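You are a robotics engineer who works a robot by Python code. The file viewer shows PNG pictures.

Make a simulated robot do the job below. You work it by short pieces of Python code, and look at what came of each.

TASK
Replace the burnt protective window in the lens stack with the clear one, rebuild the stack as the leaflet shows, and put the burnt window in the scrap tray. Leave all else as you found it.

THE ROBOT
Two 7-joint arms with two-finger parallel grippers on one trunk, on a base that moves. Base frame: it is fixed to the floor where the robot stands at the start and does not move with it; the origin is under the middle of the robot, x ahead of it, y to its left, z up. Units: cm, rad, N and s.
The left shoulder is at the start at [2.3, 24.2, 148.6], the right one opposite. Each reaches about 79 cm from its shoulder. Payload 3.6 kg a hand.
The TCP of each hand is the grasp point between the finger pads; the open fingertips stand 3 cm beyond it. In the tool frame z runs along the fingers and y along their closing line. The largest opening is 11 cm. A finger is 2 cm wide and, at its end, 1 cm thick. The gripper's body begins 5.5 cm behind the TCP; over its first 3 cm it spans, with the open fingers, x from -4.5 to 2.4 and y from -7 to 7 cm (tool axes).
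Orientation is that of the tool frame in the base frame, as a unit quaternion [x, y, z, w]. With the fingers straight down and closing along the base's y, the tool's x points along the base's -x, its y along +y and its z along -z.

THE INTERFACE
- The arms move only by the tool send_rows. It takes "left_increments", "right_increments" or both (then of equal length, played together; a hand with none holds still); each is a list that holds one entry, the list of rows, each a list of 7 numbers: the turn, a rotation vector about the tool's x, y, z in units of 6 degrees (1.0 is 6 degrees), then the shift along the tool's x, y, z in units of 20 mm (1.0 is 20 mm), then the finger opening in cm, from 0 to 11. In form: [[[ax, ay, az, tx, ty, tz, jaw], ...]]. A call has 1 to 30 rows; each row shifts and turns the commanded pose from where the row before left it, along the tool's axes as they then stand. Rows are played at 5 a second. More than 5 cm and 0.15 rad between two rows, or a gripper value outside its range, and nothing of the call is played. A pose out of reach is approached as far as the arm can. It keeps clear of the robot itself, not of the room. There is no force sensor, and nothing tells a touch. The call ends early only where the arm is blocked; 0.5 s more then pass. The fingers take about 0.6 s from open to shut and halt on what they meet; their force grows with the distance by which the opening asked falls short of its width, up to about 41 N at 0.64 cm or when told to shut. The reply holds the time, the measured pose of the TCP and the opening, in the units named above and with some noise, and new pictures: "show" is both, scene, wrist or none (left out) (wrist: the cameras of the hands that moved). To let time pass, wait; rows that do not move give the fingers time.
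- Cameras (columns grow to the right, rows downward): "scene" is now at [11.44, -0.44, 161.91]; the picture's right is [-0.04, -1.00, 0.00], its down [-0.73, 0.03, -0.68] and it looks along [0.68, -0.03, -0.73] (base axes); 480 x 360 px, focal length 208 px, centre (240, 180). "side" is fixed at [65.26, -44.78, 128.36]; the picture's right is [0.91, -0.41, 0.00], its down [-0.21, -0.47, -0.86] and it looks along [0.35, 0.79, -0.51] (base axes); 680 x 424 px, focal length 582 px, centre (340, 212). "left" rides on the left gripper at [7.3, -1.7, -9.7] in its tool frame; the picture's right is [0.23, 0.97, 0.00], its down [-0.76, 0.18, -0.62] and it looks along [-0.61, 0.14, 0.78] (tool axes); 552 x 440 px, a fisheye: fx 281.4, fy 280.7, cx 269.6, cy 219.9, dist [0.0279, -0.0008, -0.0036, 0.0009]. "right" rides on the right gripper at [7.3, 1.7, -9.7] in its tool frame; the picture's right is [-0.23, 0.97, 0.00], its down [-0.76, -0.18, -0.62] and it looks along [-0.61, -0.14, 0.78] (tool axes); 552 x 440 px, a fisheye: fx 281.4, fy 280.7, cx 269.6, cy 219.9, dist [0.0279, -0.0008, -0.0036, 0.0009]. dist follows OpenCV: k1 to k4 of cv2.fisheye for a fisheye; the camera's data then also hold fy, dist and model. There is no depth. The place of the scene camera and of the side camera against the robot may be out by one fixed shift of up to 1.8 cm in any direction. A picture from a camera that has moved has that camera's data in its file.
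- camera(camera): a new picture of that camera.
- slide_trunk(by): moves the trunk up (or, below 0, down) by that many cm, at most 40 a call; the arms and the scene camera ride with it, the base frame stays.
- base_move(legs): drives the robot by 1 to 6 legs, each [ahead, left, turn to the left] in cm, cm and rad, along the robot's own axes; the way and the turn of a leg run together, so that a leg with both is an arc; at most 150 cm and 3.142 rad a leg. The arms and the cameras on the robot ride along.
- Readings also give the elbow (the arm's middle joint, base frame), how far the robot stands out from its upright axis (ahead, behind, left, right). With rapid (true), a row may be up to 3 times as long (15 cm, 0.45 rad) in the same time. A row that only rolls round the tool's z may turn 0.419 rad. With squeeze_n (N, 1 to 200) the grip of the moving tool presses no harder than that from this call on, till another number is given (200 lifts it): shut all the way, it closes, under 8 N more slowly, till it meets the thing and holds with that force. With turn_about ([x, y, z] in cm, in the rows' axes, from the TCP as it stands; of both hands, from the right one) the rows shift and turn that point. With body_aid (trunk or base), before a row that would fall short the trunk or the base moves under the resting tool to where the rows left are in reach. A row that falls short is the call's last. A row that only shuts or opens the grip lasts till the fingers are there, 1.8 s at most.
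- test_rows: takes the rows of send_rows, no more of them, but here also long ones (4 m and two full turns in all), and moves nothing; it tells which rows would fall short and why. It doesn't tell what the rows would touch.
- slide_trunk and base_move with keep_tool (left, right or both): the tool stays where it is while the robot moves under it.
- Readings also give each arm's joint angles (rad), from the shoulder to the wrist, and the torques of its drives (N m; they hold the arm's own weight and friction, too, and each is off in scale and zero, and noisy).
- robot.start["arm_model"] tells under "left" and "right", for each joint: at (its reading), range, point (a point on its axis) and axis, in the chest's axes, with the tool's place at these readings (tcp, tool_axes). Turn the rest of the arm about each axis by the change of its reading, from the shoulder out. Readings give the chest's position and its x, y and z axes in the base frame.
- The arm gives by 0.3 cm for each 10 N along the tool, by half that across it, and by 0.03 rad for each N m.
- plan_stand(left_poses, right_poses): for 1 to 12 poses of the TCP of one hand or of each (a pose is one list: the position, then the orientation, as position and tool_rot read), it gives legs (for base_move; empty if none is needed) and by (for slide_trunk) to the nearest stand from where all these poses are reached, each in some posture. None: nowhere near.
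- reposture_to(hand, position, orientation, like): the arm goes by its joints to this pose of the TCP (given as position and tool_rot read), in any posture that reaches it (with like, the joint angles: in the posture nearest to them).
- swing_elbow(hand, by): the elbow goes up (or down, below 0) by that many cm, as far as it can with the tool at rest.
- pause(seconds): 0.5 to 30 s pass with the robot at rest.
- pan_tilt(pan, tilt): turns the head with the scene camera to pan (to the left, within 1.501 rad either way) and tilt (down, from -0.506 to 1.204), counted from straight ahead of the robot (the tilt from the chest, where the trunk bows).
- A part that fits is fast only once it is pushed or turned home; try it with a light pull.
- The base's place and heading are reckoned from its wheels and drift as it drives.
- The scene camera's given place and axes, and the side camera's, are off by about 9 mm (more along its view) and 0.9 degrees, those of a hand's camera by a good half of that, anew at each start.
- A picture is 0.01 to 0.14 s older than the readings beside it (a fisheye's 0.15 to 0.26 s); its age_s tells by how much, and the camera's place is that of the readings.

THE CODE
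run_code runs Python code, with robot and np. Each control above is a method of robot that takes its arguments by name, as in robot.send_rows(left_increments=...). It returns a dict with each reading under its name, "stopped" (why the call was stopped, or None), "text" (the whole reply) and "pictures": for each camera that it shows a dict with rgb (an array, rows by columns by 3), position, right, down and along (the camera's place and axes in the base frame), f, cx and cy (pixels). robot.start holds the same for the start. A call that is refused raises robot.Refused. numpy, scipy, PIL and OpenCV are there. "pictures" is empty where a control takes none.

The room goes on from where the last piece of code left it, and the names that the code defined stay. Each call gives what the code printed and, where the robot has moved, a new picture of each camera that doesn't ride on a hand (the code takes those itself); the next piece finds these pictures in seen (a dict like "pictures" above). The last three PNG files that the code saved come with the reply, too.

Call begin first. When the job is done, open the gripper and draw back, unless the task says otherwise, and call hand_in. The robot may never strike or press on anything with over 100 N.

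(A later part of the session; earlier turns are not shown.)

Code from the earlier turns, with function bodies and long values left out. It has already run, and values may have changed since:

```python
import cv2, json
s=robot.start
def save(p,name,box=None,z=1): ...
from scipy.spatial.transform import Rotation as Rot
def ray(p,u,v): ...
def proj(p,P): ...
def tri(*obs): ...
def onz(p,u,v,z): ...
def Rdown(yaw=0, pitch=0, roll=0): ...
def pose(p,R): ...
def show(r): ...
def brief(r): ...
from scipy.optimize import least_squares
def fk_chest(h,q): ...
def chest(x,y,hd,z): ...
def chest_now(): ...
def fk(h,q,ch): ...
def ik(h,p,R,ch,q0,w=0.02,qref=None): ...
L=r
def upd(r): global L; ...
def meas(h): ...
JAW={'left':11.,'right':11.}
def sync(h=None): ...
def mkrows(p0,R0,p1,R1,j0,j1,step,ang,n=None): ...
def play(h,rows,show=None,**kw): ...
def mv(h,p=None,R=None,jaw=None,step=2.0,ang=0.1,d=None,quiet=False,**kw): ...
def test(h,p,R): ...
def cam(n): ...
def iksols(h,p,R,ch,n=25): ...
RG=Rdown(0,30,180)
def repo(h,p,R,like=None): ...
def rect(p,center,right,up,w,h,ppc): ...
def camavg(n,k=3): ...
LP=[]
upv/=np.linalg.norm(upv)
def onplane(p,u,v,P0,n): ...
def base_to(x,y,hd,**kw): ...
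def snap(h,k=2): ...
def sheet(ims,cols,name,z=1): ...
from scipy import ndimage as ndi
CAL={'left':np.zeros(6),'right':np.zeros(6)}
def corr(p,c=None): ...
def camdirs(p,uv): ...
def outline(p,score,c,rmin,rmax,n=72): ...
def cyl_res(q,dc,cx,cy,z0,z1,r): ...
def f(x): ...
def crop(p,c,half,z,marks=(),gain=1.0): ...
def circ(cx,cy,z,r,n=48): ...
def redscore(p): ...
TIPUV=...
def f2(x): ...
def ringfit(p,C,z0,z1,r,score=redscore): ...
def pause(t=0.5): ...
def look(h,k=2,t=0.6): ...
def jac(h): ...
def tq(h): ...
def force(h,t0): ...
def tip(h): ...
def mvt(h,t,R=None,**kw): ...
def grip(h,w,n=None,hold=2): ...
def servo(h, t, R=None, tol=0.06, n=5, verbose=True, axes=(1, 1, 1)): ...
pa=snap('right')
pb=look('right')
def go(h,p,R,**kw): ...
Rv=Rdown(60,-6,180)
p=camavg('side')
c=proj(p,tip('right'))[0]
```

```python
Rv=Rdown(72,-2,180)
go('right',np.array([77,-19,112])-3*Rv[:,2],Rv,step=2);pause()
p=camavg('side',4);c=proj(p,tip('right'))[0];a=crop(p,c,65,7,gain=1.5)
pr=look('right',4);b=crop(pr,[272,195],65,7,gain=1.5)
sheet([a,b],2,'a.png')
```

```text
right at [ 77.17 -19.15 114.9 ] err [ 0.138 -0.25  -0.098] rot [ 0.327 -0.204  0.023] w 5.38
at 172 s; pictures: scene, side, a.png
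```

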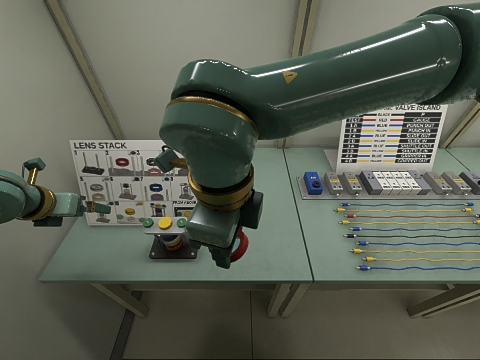

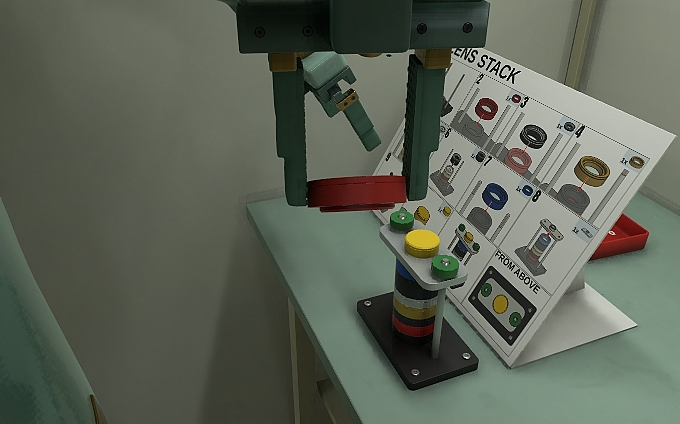

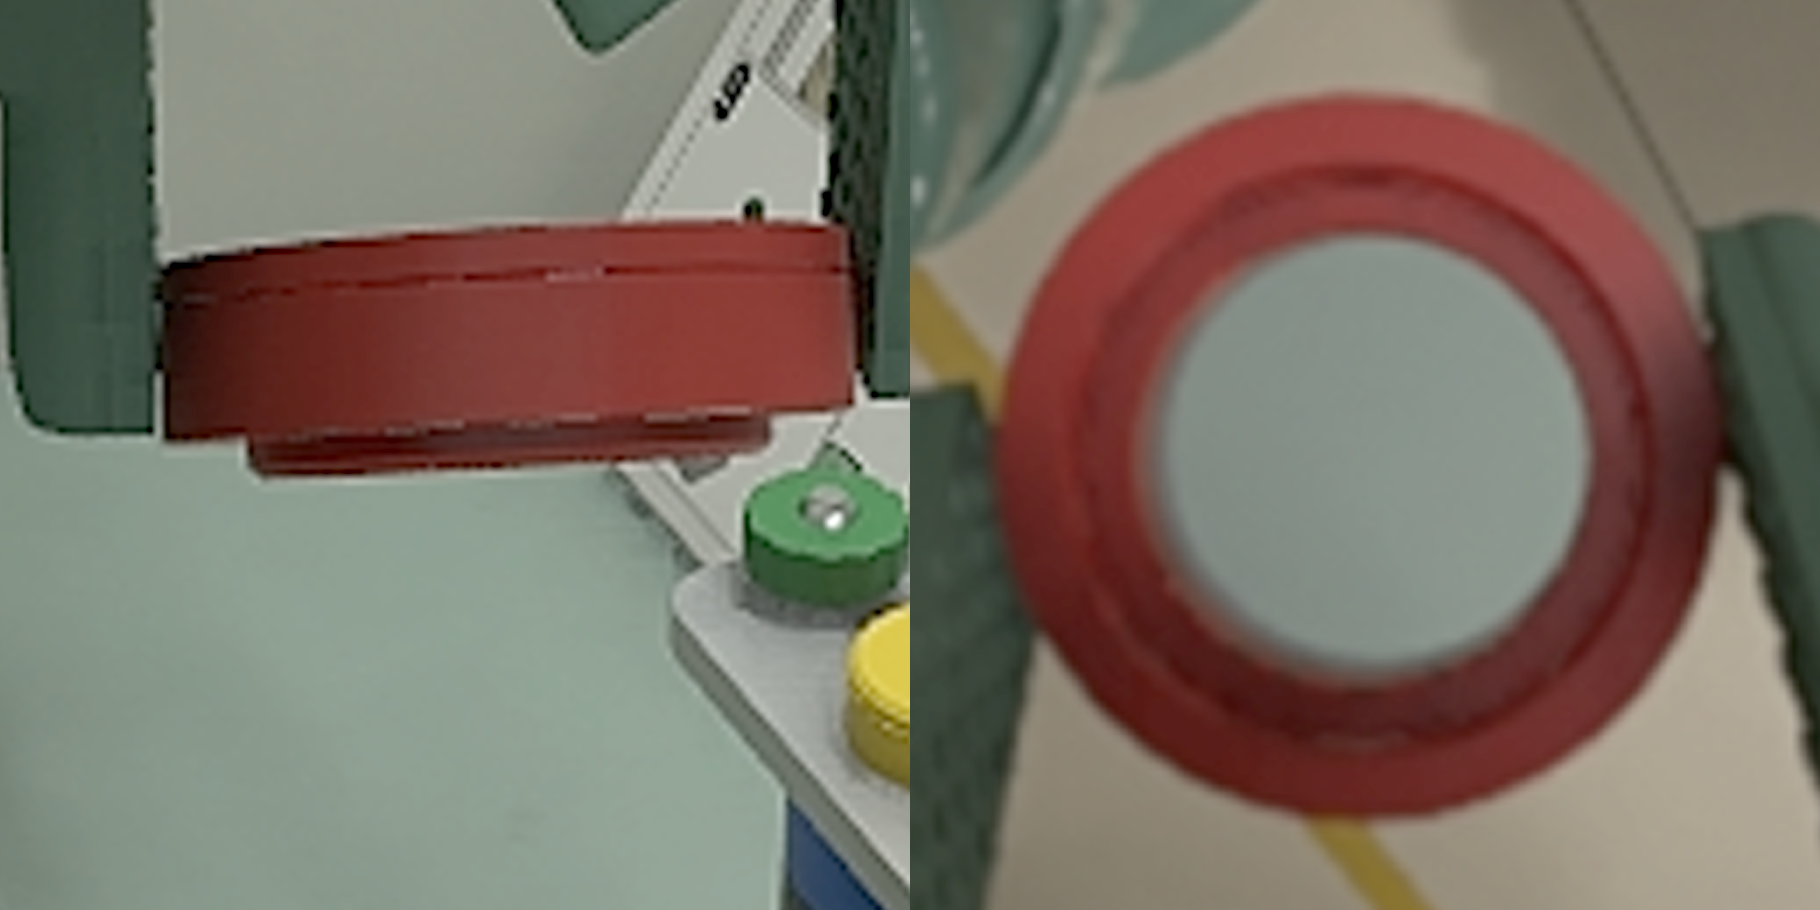

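```python
for nm,t,R in[('a',[98.4,-24,78.7],RG),('b',[90,-24,78.3],Rdown(0,0,180)),('c',[98,-16,78.3],Rdown(0,0,180)),('d',[98,33,78.7],RG),('e',[106,-18,78.7],RG)]:
    q,e=ik('left',np.array(t)-3*R[:,2],R,chest_now(),L['left_joint angles']);print(nm,q,round(e,2))
def lower(h,xy,z0,z1,thr=2.0,dz=.15,verbose=True):
    # fingertip from z0 down toward z1 until the force rises by thr
    servo(h,[xy[0],xy[1],z0],tol=.1,verbose=False);mv(h,d=[0,0,-dz],quiet=True);pause();t0=tq(h);log=[]
    while tip(h)[2]>z1 and len(log)<40:
        mv(h,d=[0,0,-dz],quiet=True);pause();F=force(h,t0);log.append(np.r_[tip(h),F])
        if F[2]>thr:break
    if verbose:print(np.array(log))
    return tip(h),log
go('right',[90,-24,100],Rdown(20,25,180),step=2.5)
mvt('right',[98.4,-24,83],RG,step=2);print(L['right_joint angles'],L['right_elbow'])
lower('right',[98.4,-24],79.6,78.3)
```

```text
a [ 0.8   -0.008 -1.345  1.073  0.599 -1.349 -1.504] 0.0
b [ 1.013 -0.003 -1.59   1.045  1.45  -1.495 -1.553] 0.0
c [ 1.006  0.043 -1.355  0.785  1.416 -1.484 -1.932] 0.0
d [ 0.859  1.054 -1.477  1.029  1.571 -0.398 -2.982] 0.89
e [ 0.932  0.02  -1.357  0.82   0.714 -1.084 -1.76 ] 0.0
right at [ 90.14 -24.23  99.61] err [ 0.14 -0.23 -0.39] rot [ 0.164  0.06  -0.034] w 5.38
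right at [ 96.97 -24.17  85.56] err [ 0.07  -0.17  -0.038] rot [0.081 0.093 0.14 ] w 5.38
[1.306, 0.143, -2.028, 1.382, -2.789, 1.196, 1.381] [80.53, -47.8, 117.56]
[[ 98.306 -24.057  79.24   -0.473  -0.152   0.974]
 [ 98.291 -24.053  79.002   0.143  -0.346   0.235]
 [ 98.501 -24.083  78.882  -0.245  -0.852   1.122]
 [ 98.296 -23.917  78.715   1.908   0.383   3.051]]
at 183 s; pictures: scene, side
```

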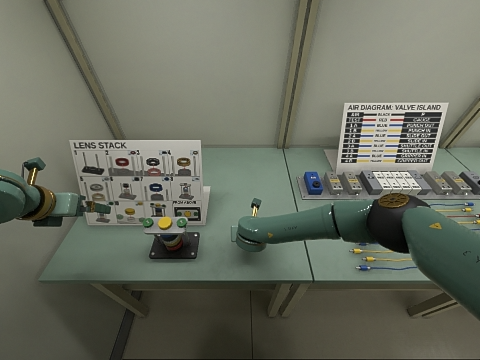

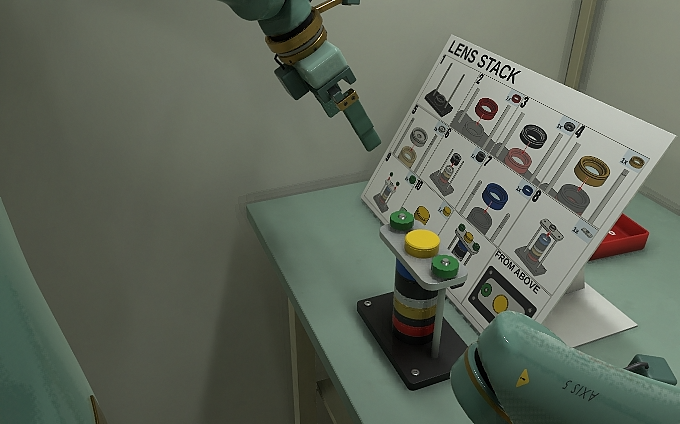

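```python
grip('right',7.5);mv('right',d=[0,0,6],step=1.5);pnew=look('right')
print(ringfit(pnew,[98,-24],78.3,79.7,2.7))
go('right',[98,-46,98],RG,step=3);print(L['right_elbow'])
VL=[]
S0=np.array([95.5,0.,92.])
views=[(0,30,[0,8,7]),(0,30,[0,0,5]),(0,30,[0,-7,7]),(0,45,[-4,0,4]),(0,65,[-5,0,3]),(-30,60,[-5,4,3]),(-55,45,[-3,5,5]),(-70,25,[0,2,6]),(-40,10,[0,0,6]),(0,10,[-2,0,6]),(40,15,[0,0,6]),(60,30,[-1,-3,6]),(30,50,[-4,-3,5]),(0,30,[-3,0,12]),(0,30,[0,0,4.5])]
for yaw,pit,off in views:
    R=Rdown(yaw,pit,180)
    if go('left',S0+off-3*R[:,2],R,step=2.5,quiet=True) is None: continue
    VL.append(look('left'));print(yaw,pit,L['left_elbow'],L['left_joint angles'],L['chest position'][2])
sheet([p['rgb'] for p in VL],4,'a.png',.9)
```

```text
grip 7.48
right at [ 96.83 -24.09  87.32] err [-0.07  -0.09  -0.128] rot [ 0.111 -0.128  0.03 ] w 7.48
(array([ 97.989, -24.021,   2.66 ]), np.float64(0.009011365552854294))
right at [ 97.97 -46.19  97.79] err [-0.03 -0.19 -0.21] rot [ 0.273 -0.018  0.31 ] w 7.48
[73.65, -67.01, 127.73]
0 30 [65.45, 29.7, 119.51] [0.949, 1.108, -1.126, 2.101, 1.223, -1.496, -1.695] 129.05
0 30 [69.61, 24.96, 115.92] [0.956, 0.873, -1.196, 2.082, 1.154, -1.682, -1.477] 129.05
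0 30 [74.07, 19.92, 114.59] [1.037, 0.665, -1.239, 2.053, 1.237, -1.902, -1.281] 129.05
0 45 [65.6, 26.89, 114.26] [0.796, 0.965, -1.311, 2.29, 0.641, -1.602, -1.271] 129.03
0 65 [62.38, 26.83, 111.63] [0.593, 0.962, -1.417, 2.251, -0.056, -1.534, -1.056] 129.03
-30 60 [58.7, 32.6, 121.64] [0.813, 1.337, -1.541, 2.152, -0.367, -0.478, -1.367] 129.03
NOT DONE: left hand would fall short: row 4 (row 4: joint 3, 7 at its end (1 is at the shoulder); short by 1.0 cm and 0.122 rad; another posture of the arm reaches the last pose; with body_aid the robot looks for a place from which the rows are in reach)
NOT DONE: left hand would fall short: row 5, 6, 7 (row 5: joint 3, 7 at its end (1 is at the shoulder); short by 0.9 cm and 0.105 rad; another posture of the arm reaches the last pose; with body_aid the robot looks for a place from which the rows are in reach)
-40 10 [75.71, 22.97, 130.34] [1.759, 0.801, -2.032, 1.798, 1.838, -1.194, -2.498] 129.01
0 10 [76.11, 22.46, 132.2] [1.861, 0.752, -2.149, 1.929, 1.73, -1.234, -1.573] 128.77
40 15 [78.34, 18.45, 133.15] [1.855, 0.606, -2.175, 1.831, 1.749, -1.367, -0.773] 129.16
60 30 [81.78, 10.11, 133.89] [1.859, 0.314, -2.246, 1.791, 1.815, -1.628, -0.079] 129.16
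30 50 [81.59, 11.99, 127.65] [1.658, 0.375, -2.248, 2.142, 1.37, -2.124, 0.122] 129.02
0 30 [72.95, 25.57, 133.72] [1.943, 0.895, -2.126, 2.272, 1.333, -1.358, -1.194] 129.02
0 30 [74.88, 23.71, 129.32] [1.728, 0.815, -2.14, 2.077, 1.11, -1.22, -1.213] 129.02
at 216 s; pictures: scene, side, a.png
```

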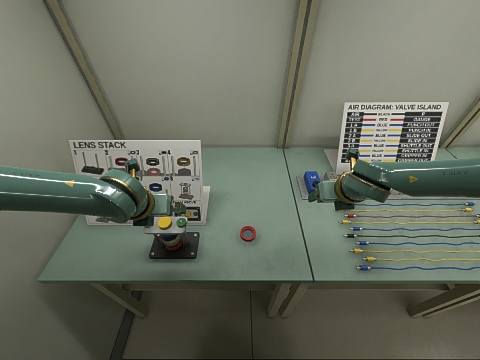

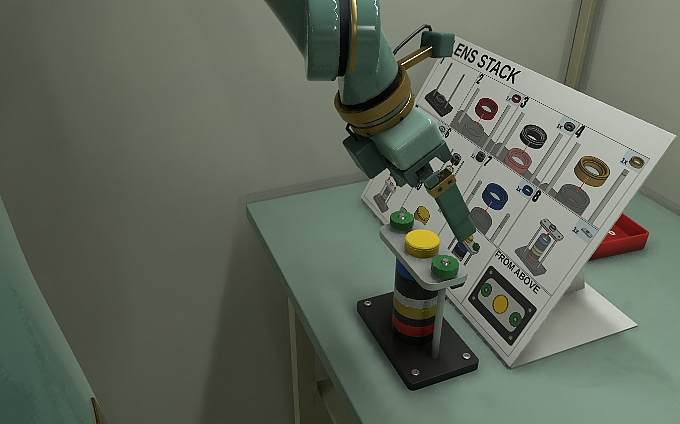

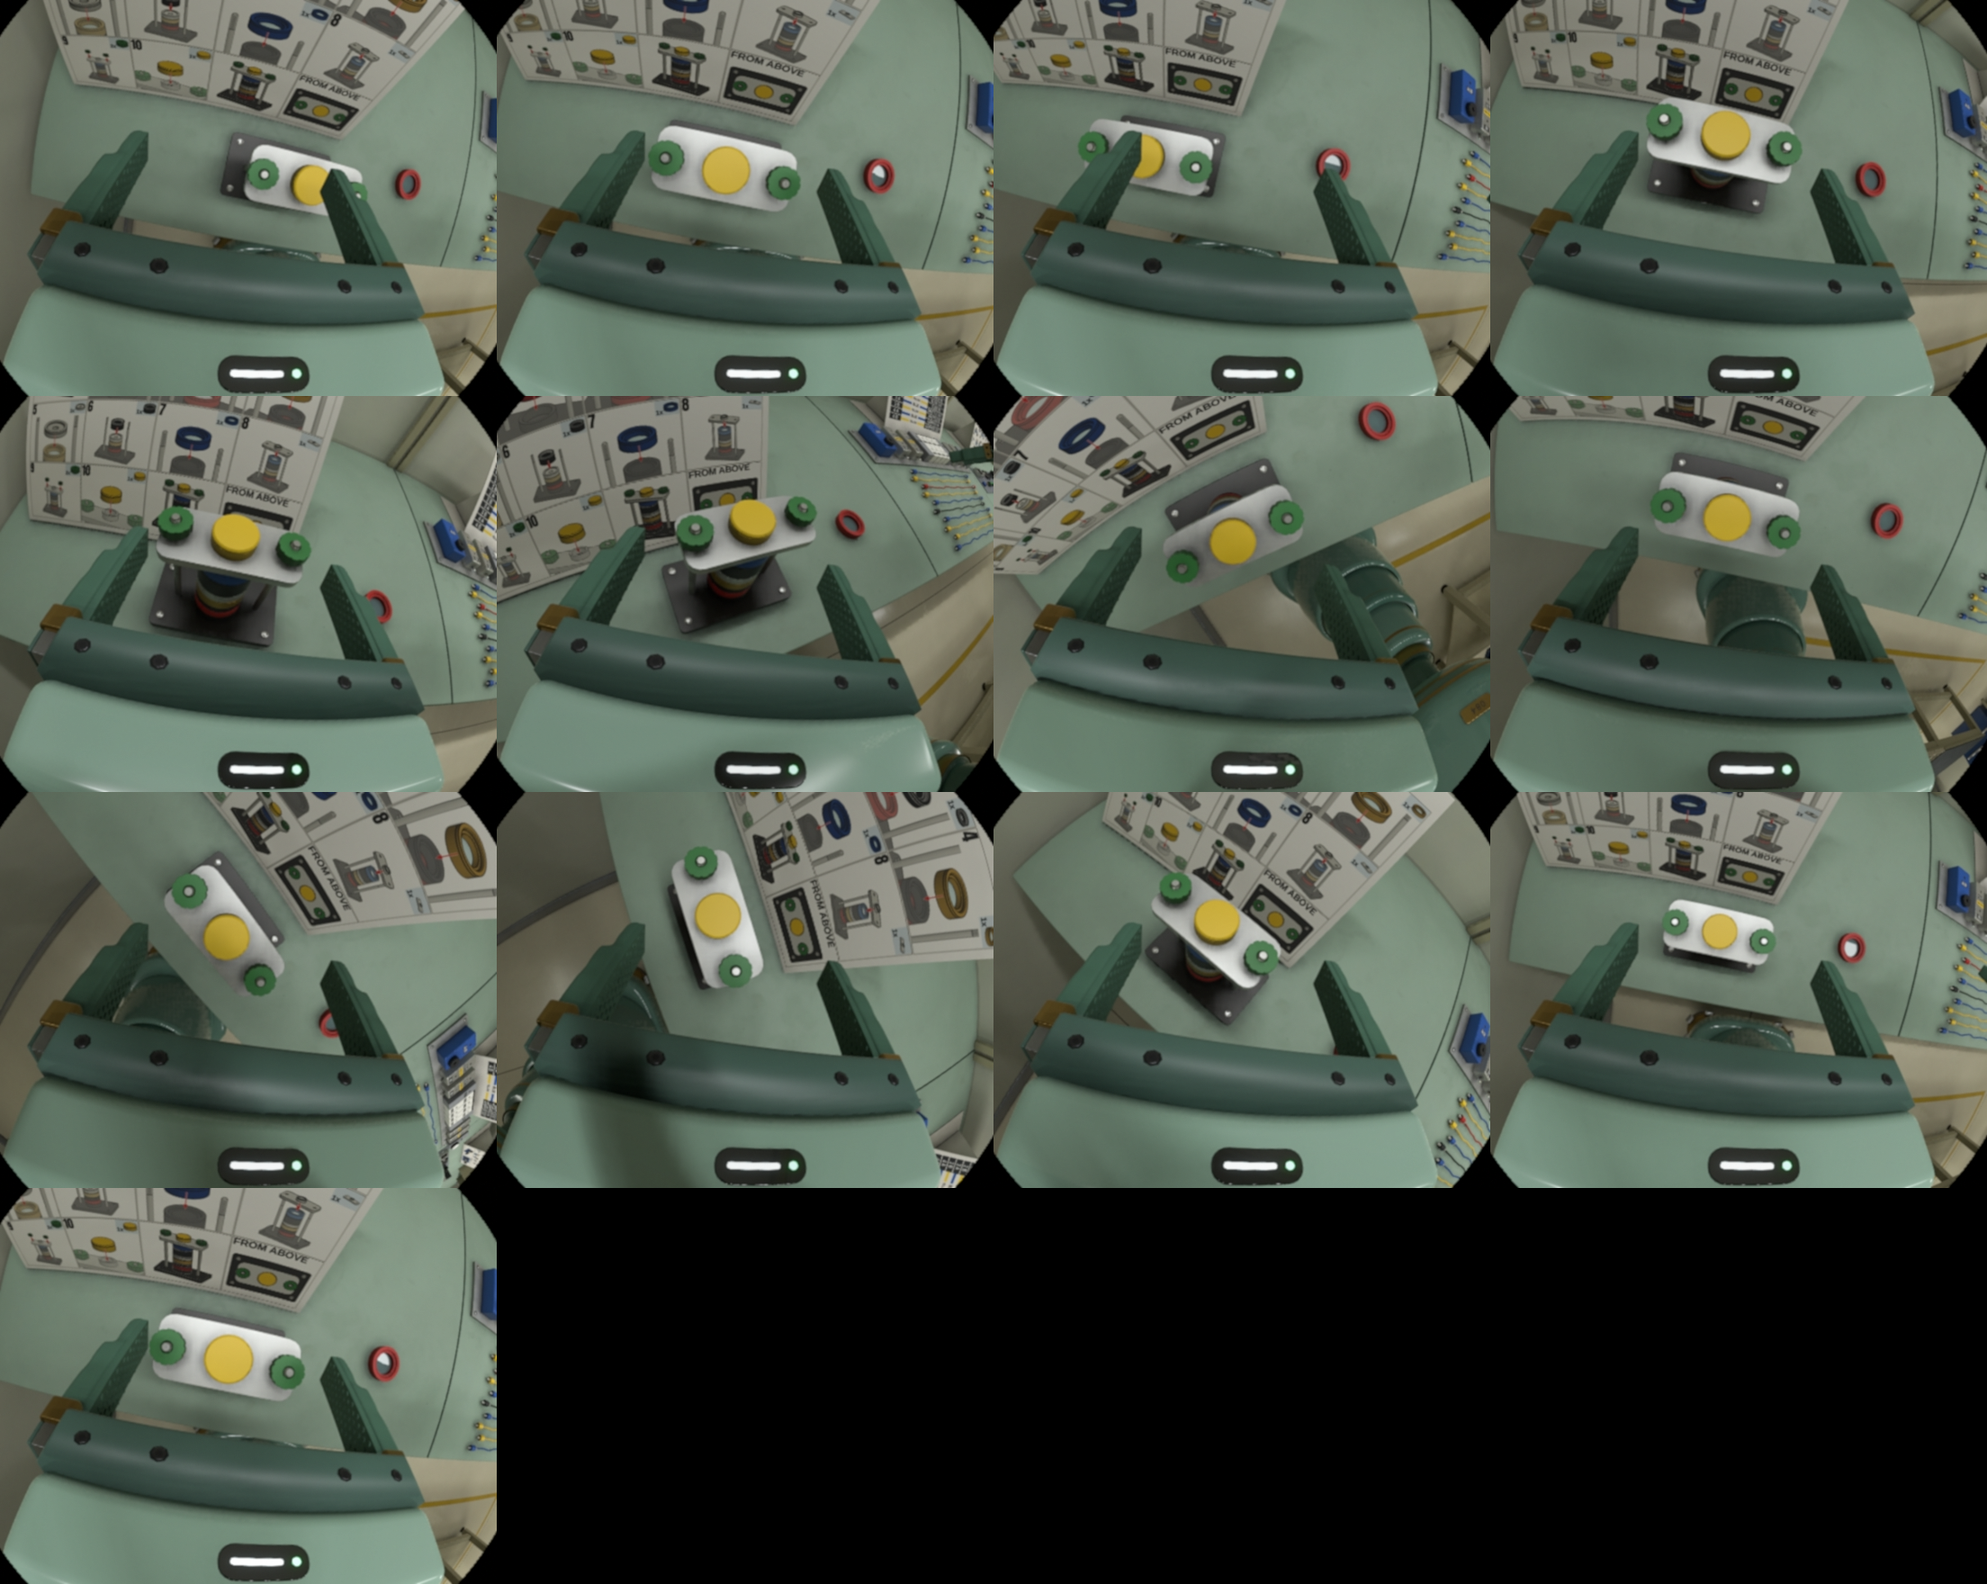

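```python
def gray(im): return cv2.cvtColor(im,cv2.COLOR_RGB2GRAY)
LC=np.array([110.6,12,91.5]);LRt=np.array([0,-1.,0]);LUp=upv.copy();PPC=14
def leafimg(p): 
    q=corr(p);im=rect(q,LC,LRt,LUp,46,34,PPC);return im
def leafpt(uv): 
    uv=np.atleast_2d(uv);return LC+((uv[:,0:1]+.5)/PPC-23)*LRt-((uv[:,1:2]+.5)/PPC-17)*LUp
for p in LP:
    p['hand']='left';p['nomR']=Rot.from_matrix(np.stack([p['right'],p['down'],p['along']],1)).as_matrix();p['nomP']=p['position'].copy()
sheet([leafimg(p) for p in VL],4,'a.png',.75)
```

```text
at 216 s; pictures: a.png
```

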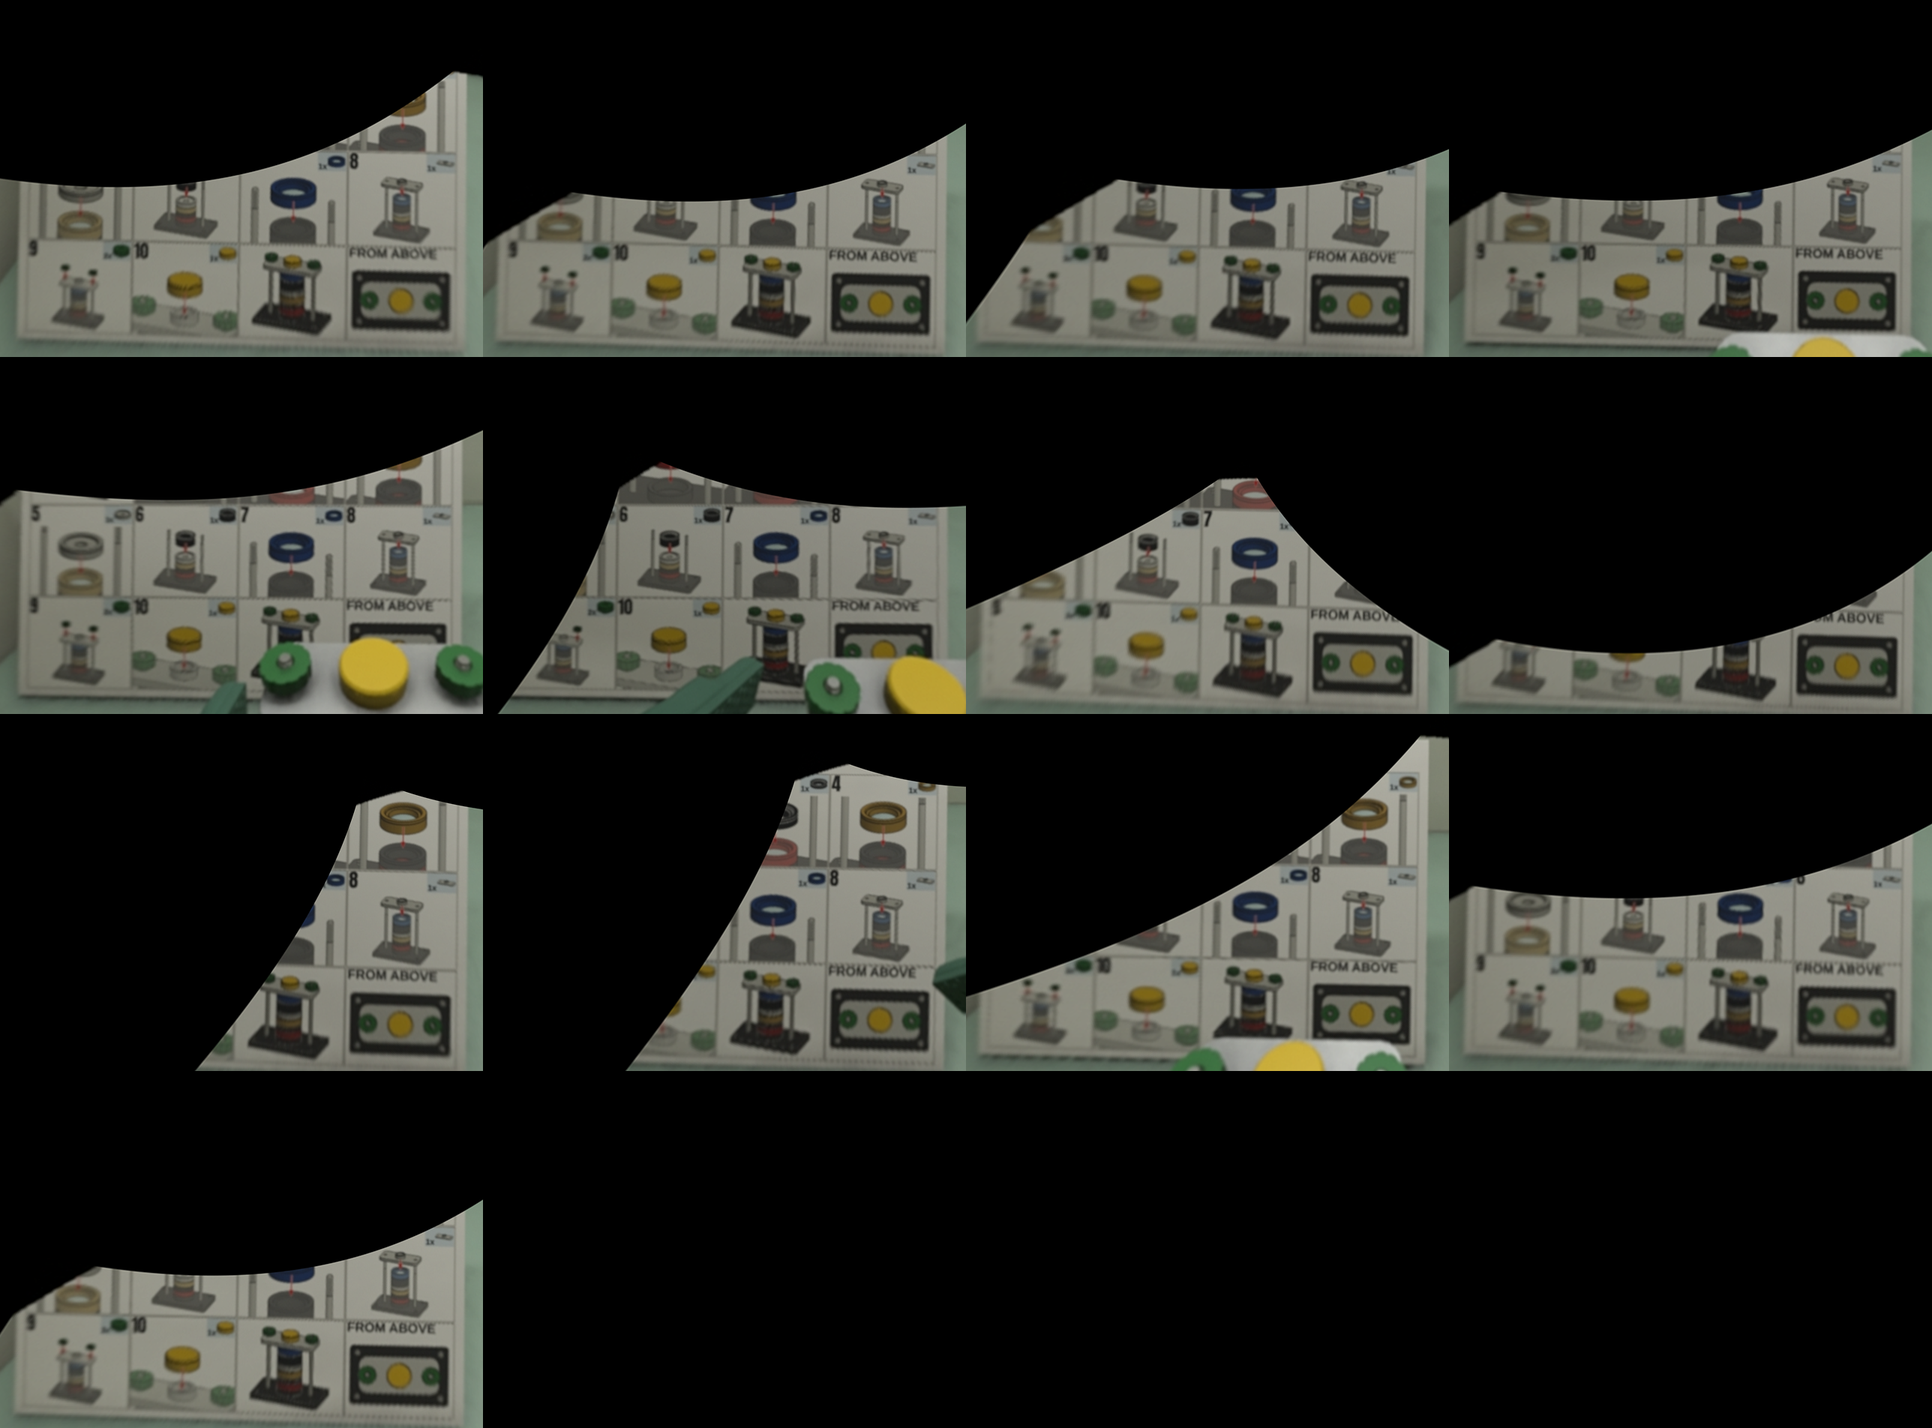

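```python
def lg(p): return cv2.GaussianBlur(gray(leafimg(p)).astype(np.float32),(0,0),1.3)
def valid(p): return cv2.erode((gray(leafimg(p))>3).astype(np.uint8),np.ones((5,5),np.uint8))
REF=lg(VL[0]);vm=cv2.erode(valid(VL[0]),np.ones((41,41),np.uint8));vm[:,:45]=0;vm[:,595:]=0;vm[440:]=0
FP=cv2.goodFeaturesToTrack(REF,70,.03,22,mask=vm,blockSize=15)[:,0].astype(int);print(len(FP))
HW=18
def track(p,S=16):
    g=lg(p);v=valid(p);out={}
    for k,(u,w) in enumerate(FP):
        T=REF[w-HW:w+HW+1,u-HW:u+HW+1];x0,y0=max(u-HW-S,0),max(w-HW-S,0)
        W=g[y0:w+HW+S+1,x0:u+HW+S+1];m=cv2.matchTemplate(W,T,cv2.TM_CCOEFF_NORMED)
        j,i=np.unravel_index(m.argmax(),m.shape)
        if m[j,i]<.94 or not(0<i<m.shape[1]-1 and 0<j<m.shape[0]-1):continue
        if v[y0+j:y0+j+2*HW+1,x0+i:x0+i+2*HW+1].min()==0:continue
        di=.5*(m[j,i-1]-m[j,i+1])/(m[j,i-1]-2*m[j,i]+m[j,i+1]);dj=.5*(m[j-1,i]-m[j+1,i])/(m[j-1,i]-2*m[j,i]+m[j+1,i])
        out[k]=proj(corr(p),leafpt([x0+i+di+HW,y0+j+dj+HW]))[0]
    return out
TR=[track(p) for p in VL];print([len(t) for t in TR])
def yscore(p):
    im=p['rgb'].astype(float);return np.clip((im[...,0]-im[...,2])/(im[...,0]+im[...,2]+8),0.05,.55)-.05
def gscore(p):
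    im=p['rgb'].astype(float);return np.clip((im[...,1]-im[...,0])/(im[...,0]+im[...,1]+8),0.0,.3)
k=1/.9
print(tri((VL[1],(726-497)*k,170*k),(VL[4],236*k,(531-396)*k),(VL[9],(718-497)*k,(915-792)*k)))
print(tri((VL[1],(666-497)*k,158*k),(VL[4],175*k,(519-396)*k),(VL[9],(701-497)*k,(861-792)*k)))
print(tri((VL[1],(785-497)*k,184*k),(VL[4],295*k,(545-396)*k),(VL[9],(736-497)*k,(971-792)*k)))
print(tri((VL[3],(1657-1490)*k,183*k),(VL[4],162*k,(618-396)*k),(VL[0],230*k,187*k)))
print(tri((VL[3],(1757-1490)*k,203*k),(VL[4],265*k,(635-396)*k),(VL[2],(1208-993)*k,189*k)))
sheet([crop(VL[0],[160,165],25,12,gain=1.4),crop(VL[0],[370,205],25,12,gain=1.4)],2,'a.png')
```

```text
70
[70, 58, 59, 58, 59, 45, 54, 20, 32, 42, 59, 66, 56]
(array([94.7  ,  0.419, 92.427]), [0.1, 0.08, 0.17])
(array([94.779,  5.124, 92.398]), [0.06, 0.06, 0.11])
(array([94.577, -4.301, 92.526]), [0.05, 0.1, 0.15])
(array([91.81 ,  6.635, 78.078]), [0.24, 0.15, 0.11])
(array([91.397, -5.921, 79.463]), [0.04, 0.1, 0.09])
at 216 s; pictures: a.png
```

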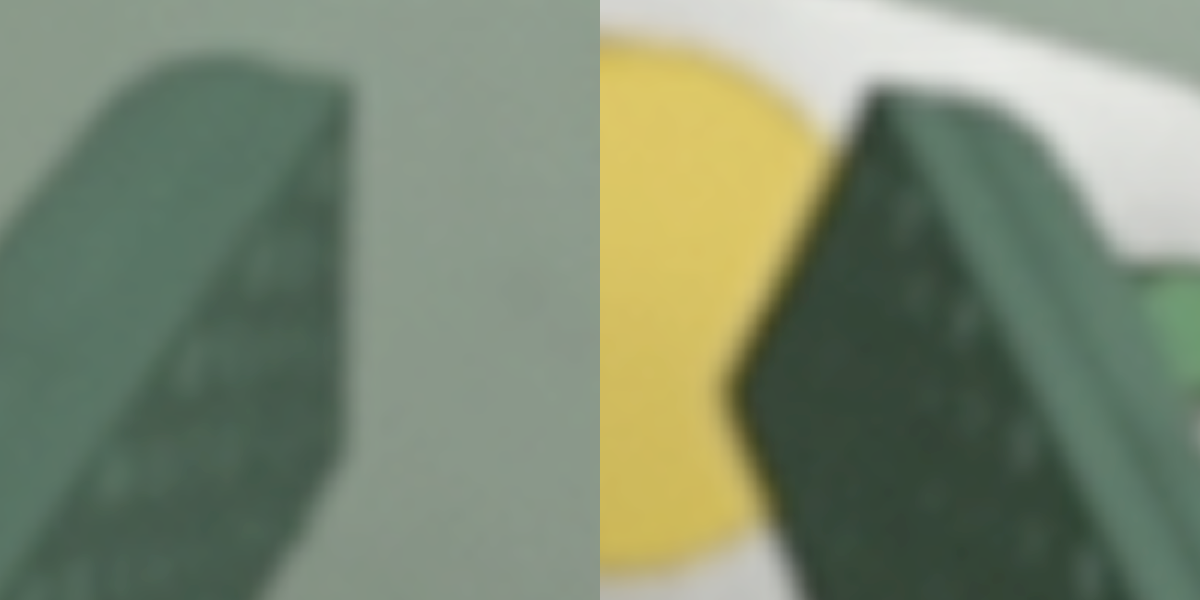

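```python
TIPUV['left']=np.array([[367.7,187.0],[164.6,146.5],[355.2,212.1],[164.1,177.9]])
TIPS=np.array([[x,y,3] for x in(1,-1) for y in(5.5,-5.5)])
def outl(p,score,c,rmin,rmax,n=36):
    pts=[]
    for a in np.linspace(0,2*np.pi,n,endpoint=False):
        rs=np.arange(rmin,rmax,.1);v=ndi.map_coordinates(score,[c[1]+rs*np.sin(a),c[0]+rs*np.cos(a)],order=1)
        th=(np.percentile(v,90)+v[-30:].mean())/2
        if np.percentile(v,90)-v[-30:].mean()<.06:continue
        k0=np.argmax(v>th);ks=np.where(v[k0:]<th)[0]
        if len(ks)==0:continue
        k=k0+ks[0];pts.append([c[0]+rs[k]*np.cos(a),c[1]+rs[k]*np.sin(a)])
    return np.array(pts)
OBJ0=np.array([[94.7,.42,91.0,92.4,1.75],[94.78,5.12,91.0,92.1,1.35],[94.58,-4.3,91.0,92.1,1.35]])
SIL=[];ims=[]
for i,p in enumerate(VL):
    row=[];mk=[]
    for j,ob in enumerate(OBJ0):
        if (i==0 and j!=1) or (i==2 and j!=2) or (i==4 and j==1) or (i==5 and j==2):row.append(None);continue
        P=[ob[0],ob[1],91.9];c=proj(p,P)[0];R_=281*ob[4]/np.linalg.norm(p['position']-P)
        o_=outl(p,yscore(p) if j==0 else gscore(p),c,R_*.55,R_*1.5);row.append(camdirs(p,o_));mk.append((o_,(255,0,0)))
    SIL.append(row);ims.append(crop(p,proj(p,[94.7,.4,92])[0],110,2,mk))
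sheet(ims,4,'a.png')
def pert(q,e):
    q=dict(q);R=Rot.from_rotvec(e[3:]).as_matrix();q['position']=q['tp']+R@(q['position']-q['tp'])+e[:3]
    for k in('right','down','along'):q[k]=R@q[k]
    return q
def LPT(pl):
    R=Rot.from_rotvec(pl[3:6]).as_matrix();return (leafpt(FP.astype(float))-LC)@R.T*pl[6]+LC+pl[:3]
n=len(VL)
def fba(x,parts=False):
    c=x[:6];ob=x[6:21].reshape(3,5);P=x[21:21+3*len(FP)].reshape(-1,3);E=x[21+3*len(FP):].reshape(n,6);a=[];b=[]
    for i,p in enumerate(VL):
        q=pert(corr(p,c),E[i]);ks=list(TR[i]);a.append((proj(q,P[ks])-np.array([TR[i][k] for k in ks])).ravel()/.3)
        for j in range(3):
            if SIL[i][j] is not None:b.append(cyl_res(q,SIL[i][j],*ob[j])/.04)
    t=(proj(corr(VL[0],c),TIPS@VL[0]['tR'].T+VL[0]['tp'])-TIPUV['left']).ravel()/.7
    Pc=P-P.mean(0);nrm=np.linalg.svd(Pc,full_matrices=False)[2][2];nrm*=np.sign(nrm[2])
    r=[np.concatenate(a),np.concatenate(b),t,(E/[.04,.04,.04,.002,.002,.002]).ravel(),c/[.4,.4,.4,.01,.01,.01],Pc@nrm/.03]
    return r if parts else np.concatenate(r)
x0=np.r_[np.zeros(6),OBJ0.ravel(),leafpt(FP.astype(float)).ravel(),np.zeros(6*n)]
ba=least_squares(fba,x0,loss='soft_l1',x_scale='jac',max_nfev=25)
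print('cal',ba.x[:6]);print(ba.x[6:21].reshape(3,5));print([float(np.std(r).round(2)) for r in fba(ba.x,True)],fba(ba.x,True)[2])
print(ba.x[-6*n:].reshape(n,6)*[1,1,1,57.3,57.3,57.3])
```

```text
cal [ 0.109 -0.182 -0.062 -0.01   0.     0.009]
[[94.73   0.31  91.336 92.393  1.825]
 [94.867  5.043 91.677 92.435  1.311]
 [94.589 -4.432 91.683 92.421  1.309]]
[0.22, 0.76, 1.68, 0.97, 0.58, 0.14] [-1.244 -0.836 -0.05  -0.036 -2.828  2.849 -0.474  2.011]
[[-0.104 -0.037 -0.055 -0.009  0.147 -0.057]
 [-0.048 -0.045  0.016 -0.057  0.011  0.054]
 [-0.012 -0.046  0.005 -0.011  0.029  0.083]
 [ 0.037  0.022  0.092  0.041 -0.203 -0.049]
 [-0.058  0.006  0.011  0.045 -0.026 -0.035]
 [-0.029 -0.019 -0.011 -0.068  0.031 -0.07 ]
 [-0.013 -0.016  0.016  0.015  0.038  0.018]
 [ 0.11  -0.027 -0.02   0.006 -0.037 -0.037]
 [ 0.106 -0.019 -0.068 -0.01  -0.036  0.053]
 [ 0.003  0.047  0.01   0.043  0.005 -0.009]
 [ 0.065  0.071  0.004  0.04   0.025 -0.003]
 [ 0.017  0.071 -0.094 -0.022  0.012  0.027]
 [-0.006  0.059  0.085  0.068  0.013 -0.004]]
at 216 s; pictures: a.png
```

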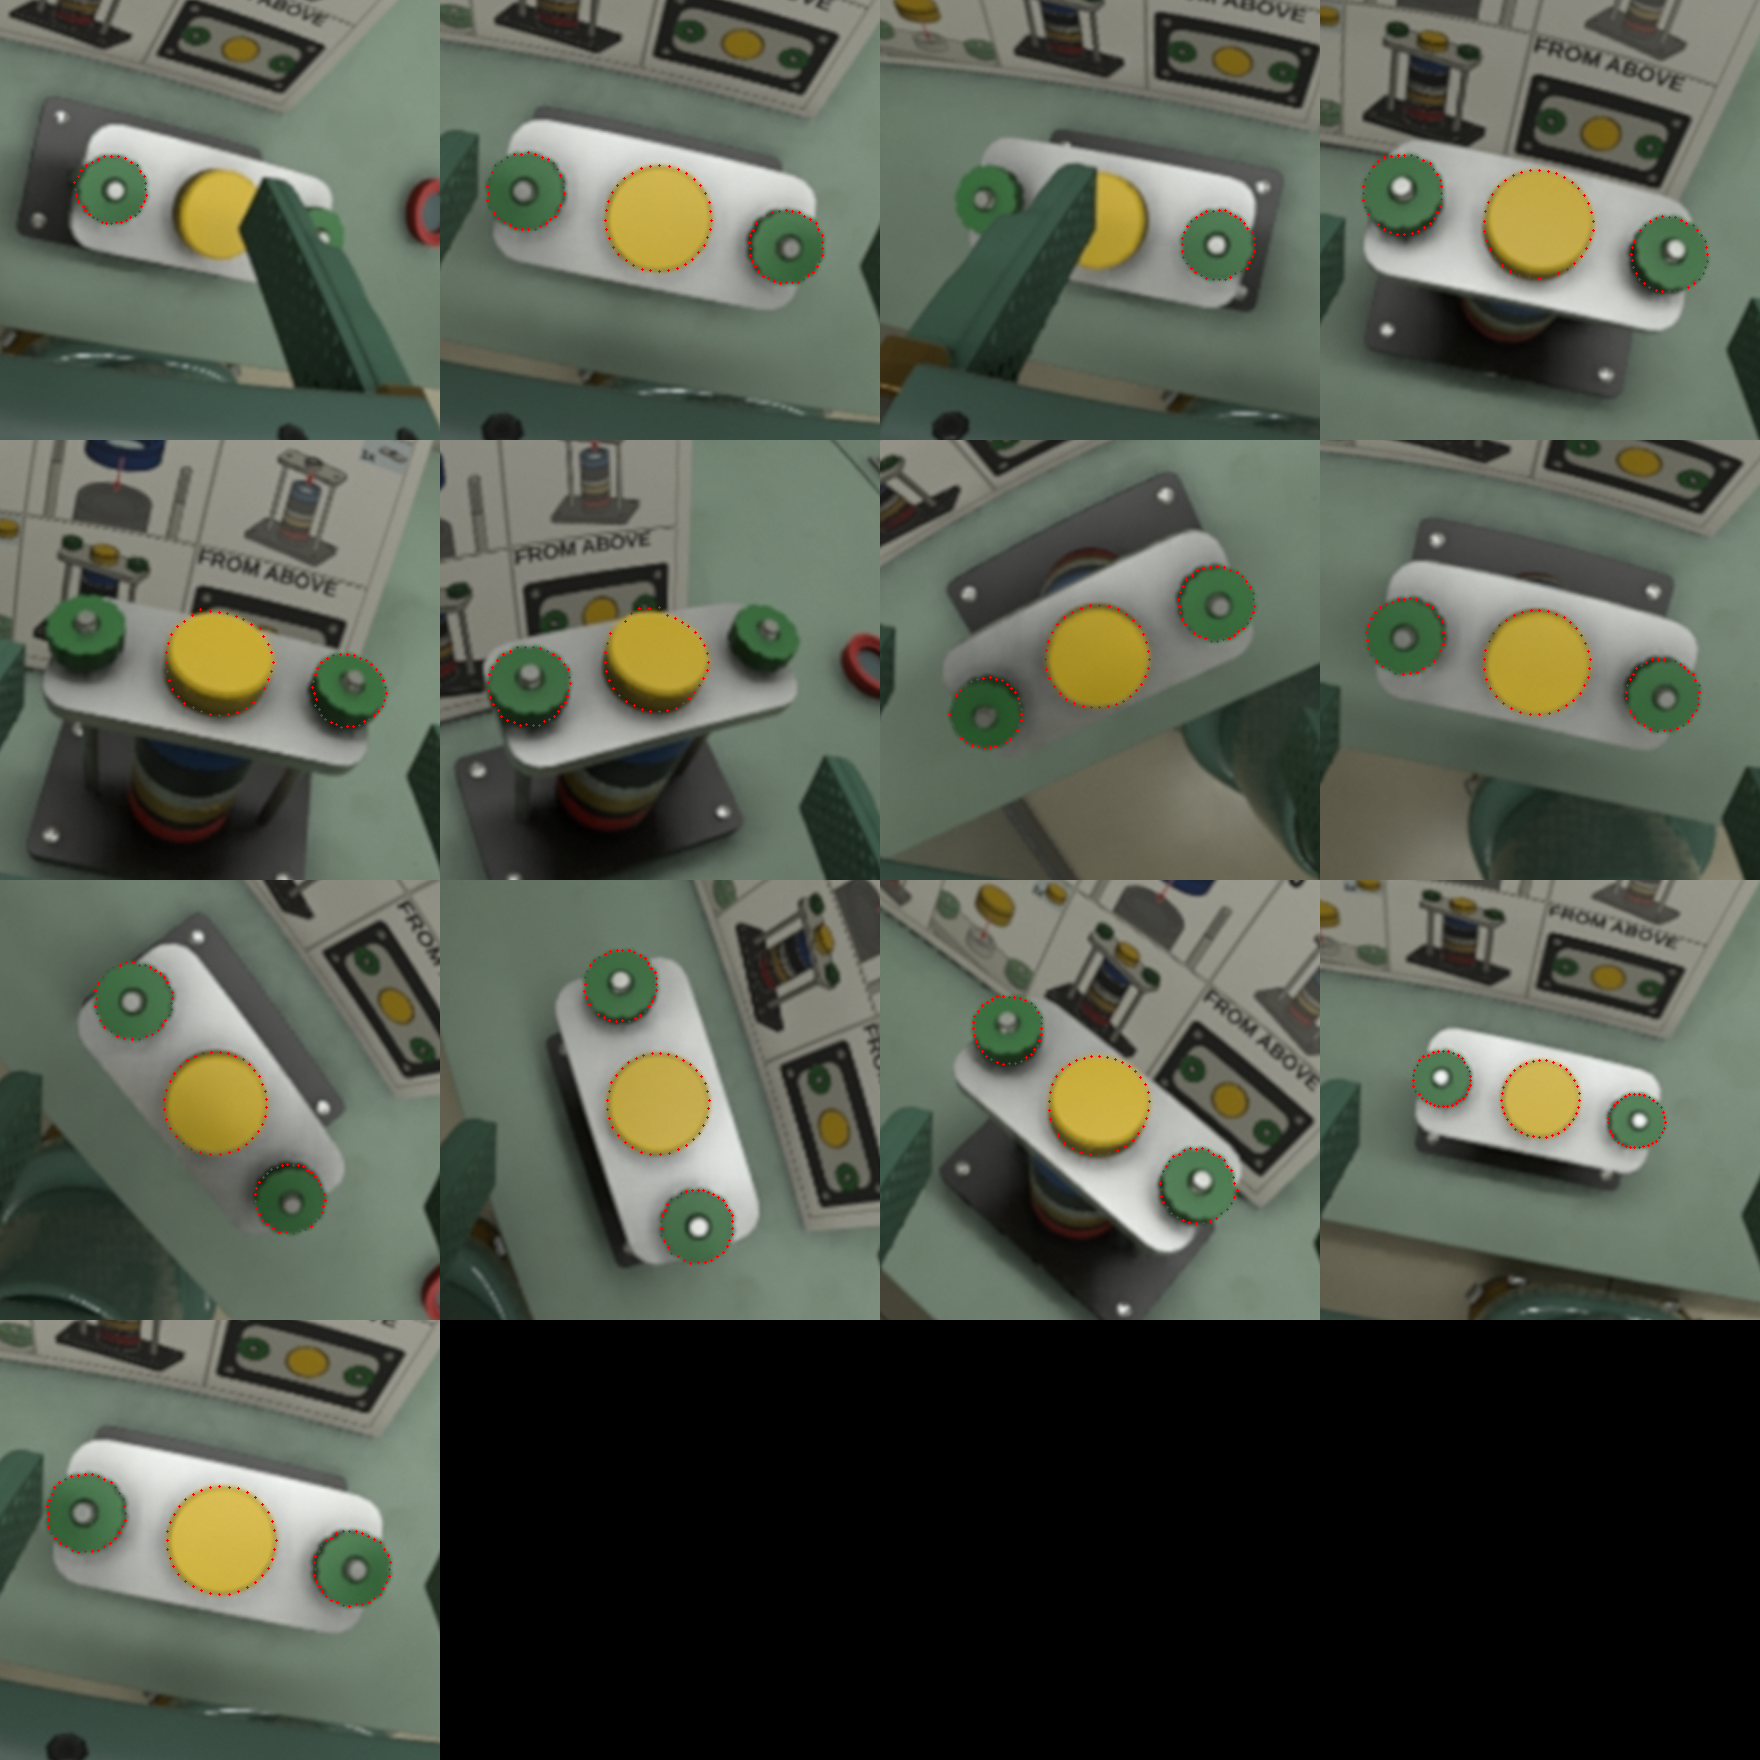

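```python
CAL['left']=ba.x[:6].copy();OBJ=ba.x[6:21].reshape(3,5).copy();PW=ba.x[21:21+3*len(FP)].reshape(-1,3).copy();EV=ba.x[-6*n:].reshape(n,6)
SC=OBJ[0,:2].copy();RODL=OBJ[1,:2].copy();RODR=OBJ[2,:2].copy();YAW=-np.degrees(np.arctan2(*(RODL-RODR)));print(YAW)
# re-base the leaflet plane and the reference on the solved points
Pc=PW-PW.mean(0);nrm=np.linalg.svd(Pc)[2][2];nrm*=np.sign(nrm[2])
LC=LC-nrm*((LC-PW.mean(0))@nrm);LRt=np.cross([0,0,1],nrm);LRt/=np.linalg.norm(LRt);LUp=np.cross(nrm,LRt);print(LC,LRt,LUp)
Q0=pert(corr(VL[0]),EV[0])
def lgq(q):
    g=gray(rect(q,LC,LRt,LUp,46,34,PPC));return cv2.GaussianBlur(g.astype(np.float32),(0,0),1.3),cv2.erode((g>3).astype(np.uint8),np.ones((5,5),np.uint8))
REF,v0=lgq(Q0);vm=cv2.erode(v0,np.ones((41,41),np.uint8));vm[:,:45]=0;vm[:,595:]=0;vm[445:]=0
FP=cv2.goodFeaturesToTrack(REF,90,.03,18,mask=vm,blockSize=15)[:,0].astype(int);PW=leafpt(FP.astype(float))
def trackq(q,S=8,th=.94):
    g,v=lgq(q);out={}
    for k,(u,w) in enumerate(FP):
        T=REF[w-HW:w+HW+1,u-HW:u+HW+1];x0,y0=max(u-HW-S,0),max(w-HW-S,0)
        W=g[y0:w+HW+S+1,x0:u+HW+S+1];m=cv2.matchTemplate(W,T,cv2.TM_CCOEFF_NORMED)
        j,i=np.unravel_index(m.argmax(),m.shape)
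        if m[j,i]<th or not(0<i<m.shape[1]-1 and 0<j<m.shape[0]-1):continue
        if v[y0+j:y0+j+2*HW+1,x0+i:x0+i+2*HW+1].min()==0:continue
        di=.5*(m[j,i-1]-m[j,i+1])/(m[j,i-1]-2*m[j,i]+m[j,i+1]);dj=.5*(m[j-1,i]-m[j+1,i])/(m[j-1,i]-2*m[j,i]+m[j+1,i])
        out[k]=proj(q,leafpt([x0+i+di+HW,y0+j+dj+HW]))[0]
    return out
def locate(p):
    # camera and tool pose refined on the leaflet
    q=corr(p);T=trackq(q);ks=list(T)
    if len(ks)<6: q['e']=np.zeros(6);q['n']=len(ks);return q
    uv=np.array([T[k] for k in ks])
    g=least_squares(lambda e:np.r_[(proj(pert(q,e),PW[ks])-uv).ravel()/.2,e/[.07,.07,.07,.001,.001,.001]],np.zeros(6),loss='soft_l1',x_scale=[1,1,1,.02,.02,.02])
    q=pert(q,g.x);q['e']=g.x;q['n']=len(ks);q['tp']=p['tp']+g.x[:3];q['tR']=Rot.from_rotvec(g.x[3:]).as_matrix()@p['tR'];return q
QL=[locate(p) for p in VL]
for q,e in zip(QL,EV):print(q['n'],q['e'][:3]-e[:3])
ps=dict(s['pictures']['side']);ps['hand']='side';ps['nomR']=Rot.from_matrix(np.stack([ps['right'],ps['down'],ps['along']],1)).as_matrix();ps['nomP']=np.array(ps['position'])
CAL['side']=np.zeros(6)
def pdirs(p,uv):
    uv=np.array(uv);d=np.c_[(uv[:,0]-p['cx'])/p['f'],(uv[:,1]-p['cy'])/p['f'],np.ones(len(uv))];return d/np.linalg.norm(d,axis=1,keepdims=True)
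oc=pdirs(ps,outl(ps,yscore(ps),[422,243],8,24))
for S_ in(45,8,8):
    T=trackq(corr(ps),S_,.9);ks=list(T);uv=np.array([T[k] for k in ks])
    g=least_squares(lambda c:np.r_[(proj(corr(ps,c),PW[ks])-uv).ravel()/.3,cyl_res(corr(ps,c),oc,*OBJ[0])/.04,c/[1,1,1,.02,.02,.02]],CAL['side'],loss='cauchy');CAL['side']=g.x;print(len(ks),g.x,np.median(np.abs(g.fun)))
qs=corr(ps)
def unwrap(q,r=2.7,z0=78,z1=93,ppc=60,half=60,c=None):
    c=SC if c is None else c
    a0=np.arctan2(q['position'][1]-c[1],q['position'][0]-c[0]);A,Z=np.meshgrid(a0+np.radians(np.linspace(-half,half,300)),np.arange(z1,z0,-1/ppc))
    uv=proj(q,np.c_[c[0]+r*np.cos(A.ravel()),c[1]+r*np.sin(A.ravel()),Z.ravel()]).reshape(*A.shape,2).astype(np.float32)
    im=cv2.remap(q['rgb'],uv[...,0],uv[...,1],cv2.INTER_CUBIC);im=(255*(im/255.)**.6).astype(np.uint8)
    for z in np.arange(z0,z1+.01,.5):
        y=int((z1-z)*ppc);cv2.line(im,(0,y),(14 if z%1 else 28,y),(255,255,255),1)
        if z%1==0:cv2.putText(im,'%d'%z,(30,y+5),0,.5,(255,255,255),1)
    return im
sheet([unwrap(qs),unwrap(QL[4]),unwrap(QL[5])],3,'a.png')
```

```text
-1.6758206599052594
[110.003  12.018  91.847] [-0.03 -1.    0.  ] [ 0.502 -0.015  0.865]
90 [-0.01  -0.    -0.004]
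73 [ 0.007 -0.009  0.002]
72 [ 0.008 -0.003  0.015]
75 [ 0.048 -0.011  0.056]
73 [-0.007 -0.008  0.029]
59 [-0.003 -0.018 -0.004]
67 [0.025 0.003 0.002]
27 [0.006 0.004 0.017]
41 [-0.007 -0.005  0.004]
53 [-0.    -0.03  -0.002]
69 [ 0.008 -0.012 -0.003]
85 [ 0.003 -0.004 -0.   ]
71 [ 0.011 -0.006  0.003]
23 [-0.193  0.343  1.654 -0.011 -0.001 -0.002] 0.48092097379105175
23 [-0.201  0.328  1.597 -0.011 -0.001 -0.002] 0.3387285223883296
23 [-0.195  0.33   1.605 -0.011 -0.001 -0.002] 0.34289345272767946
at 216 s; pictures: a.png
```

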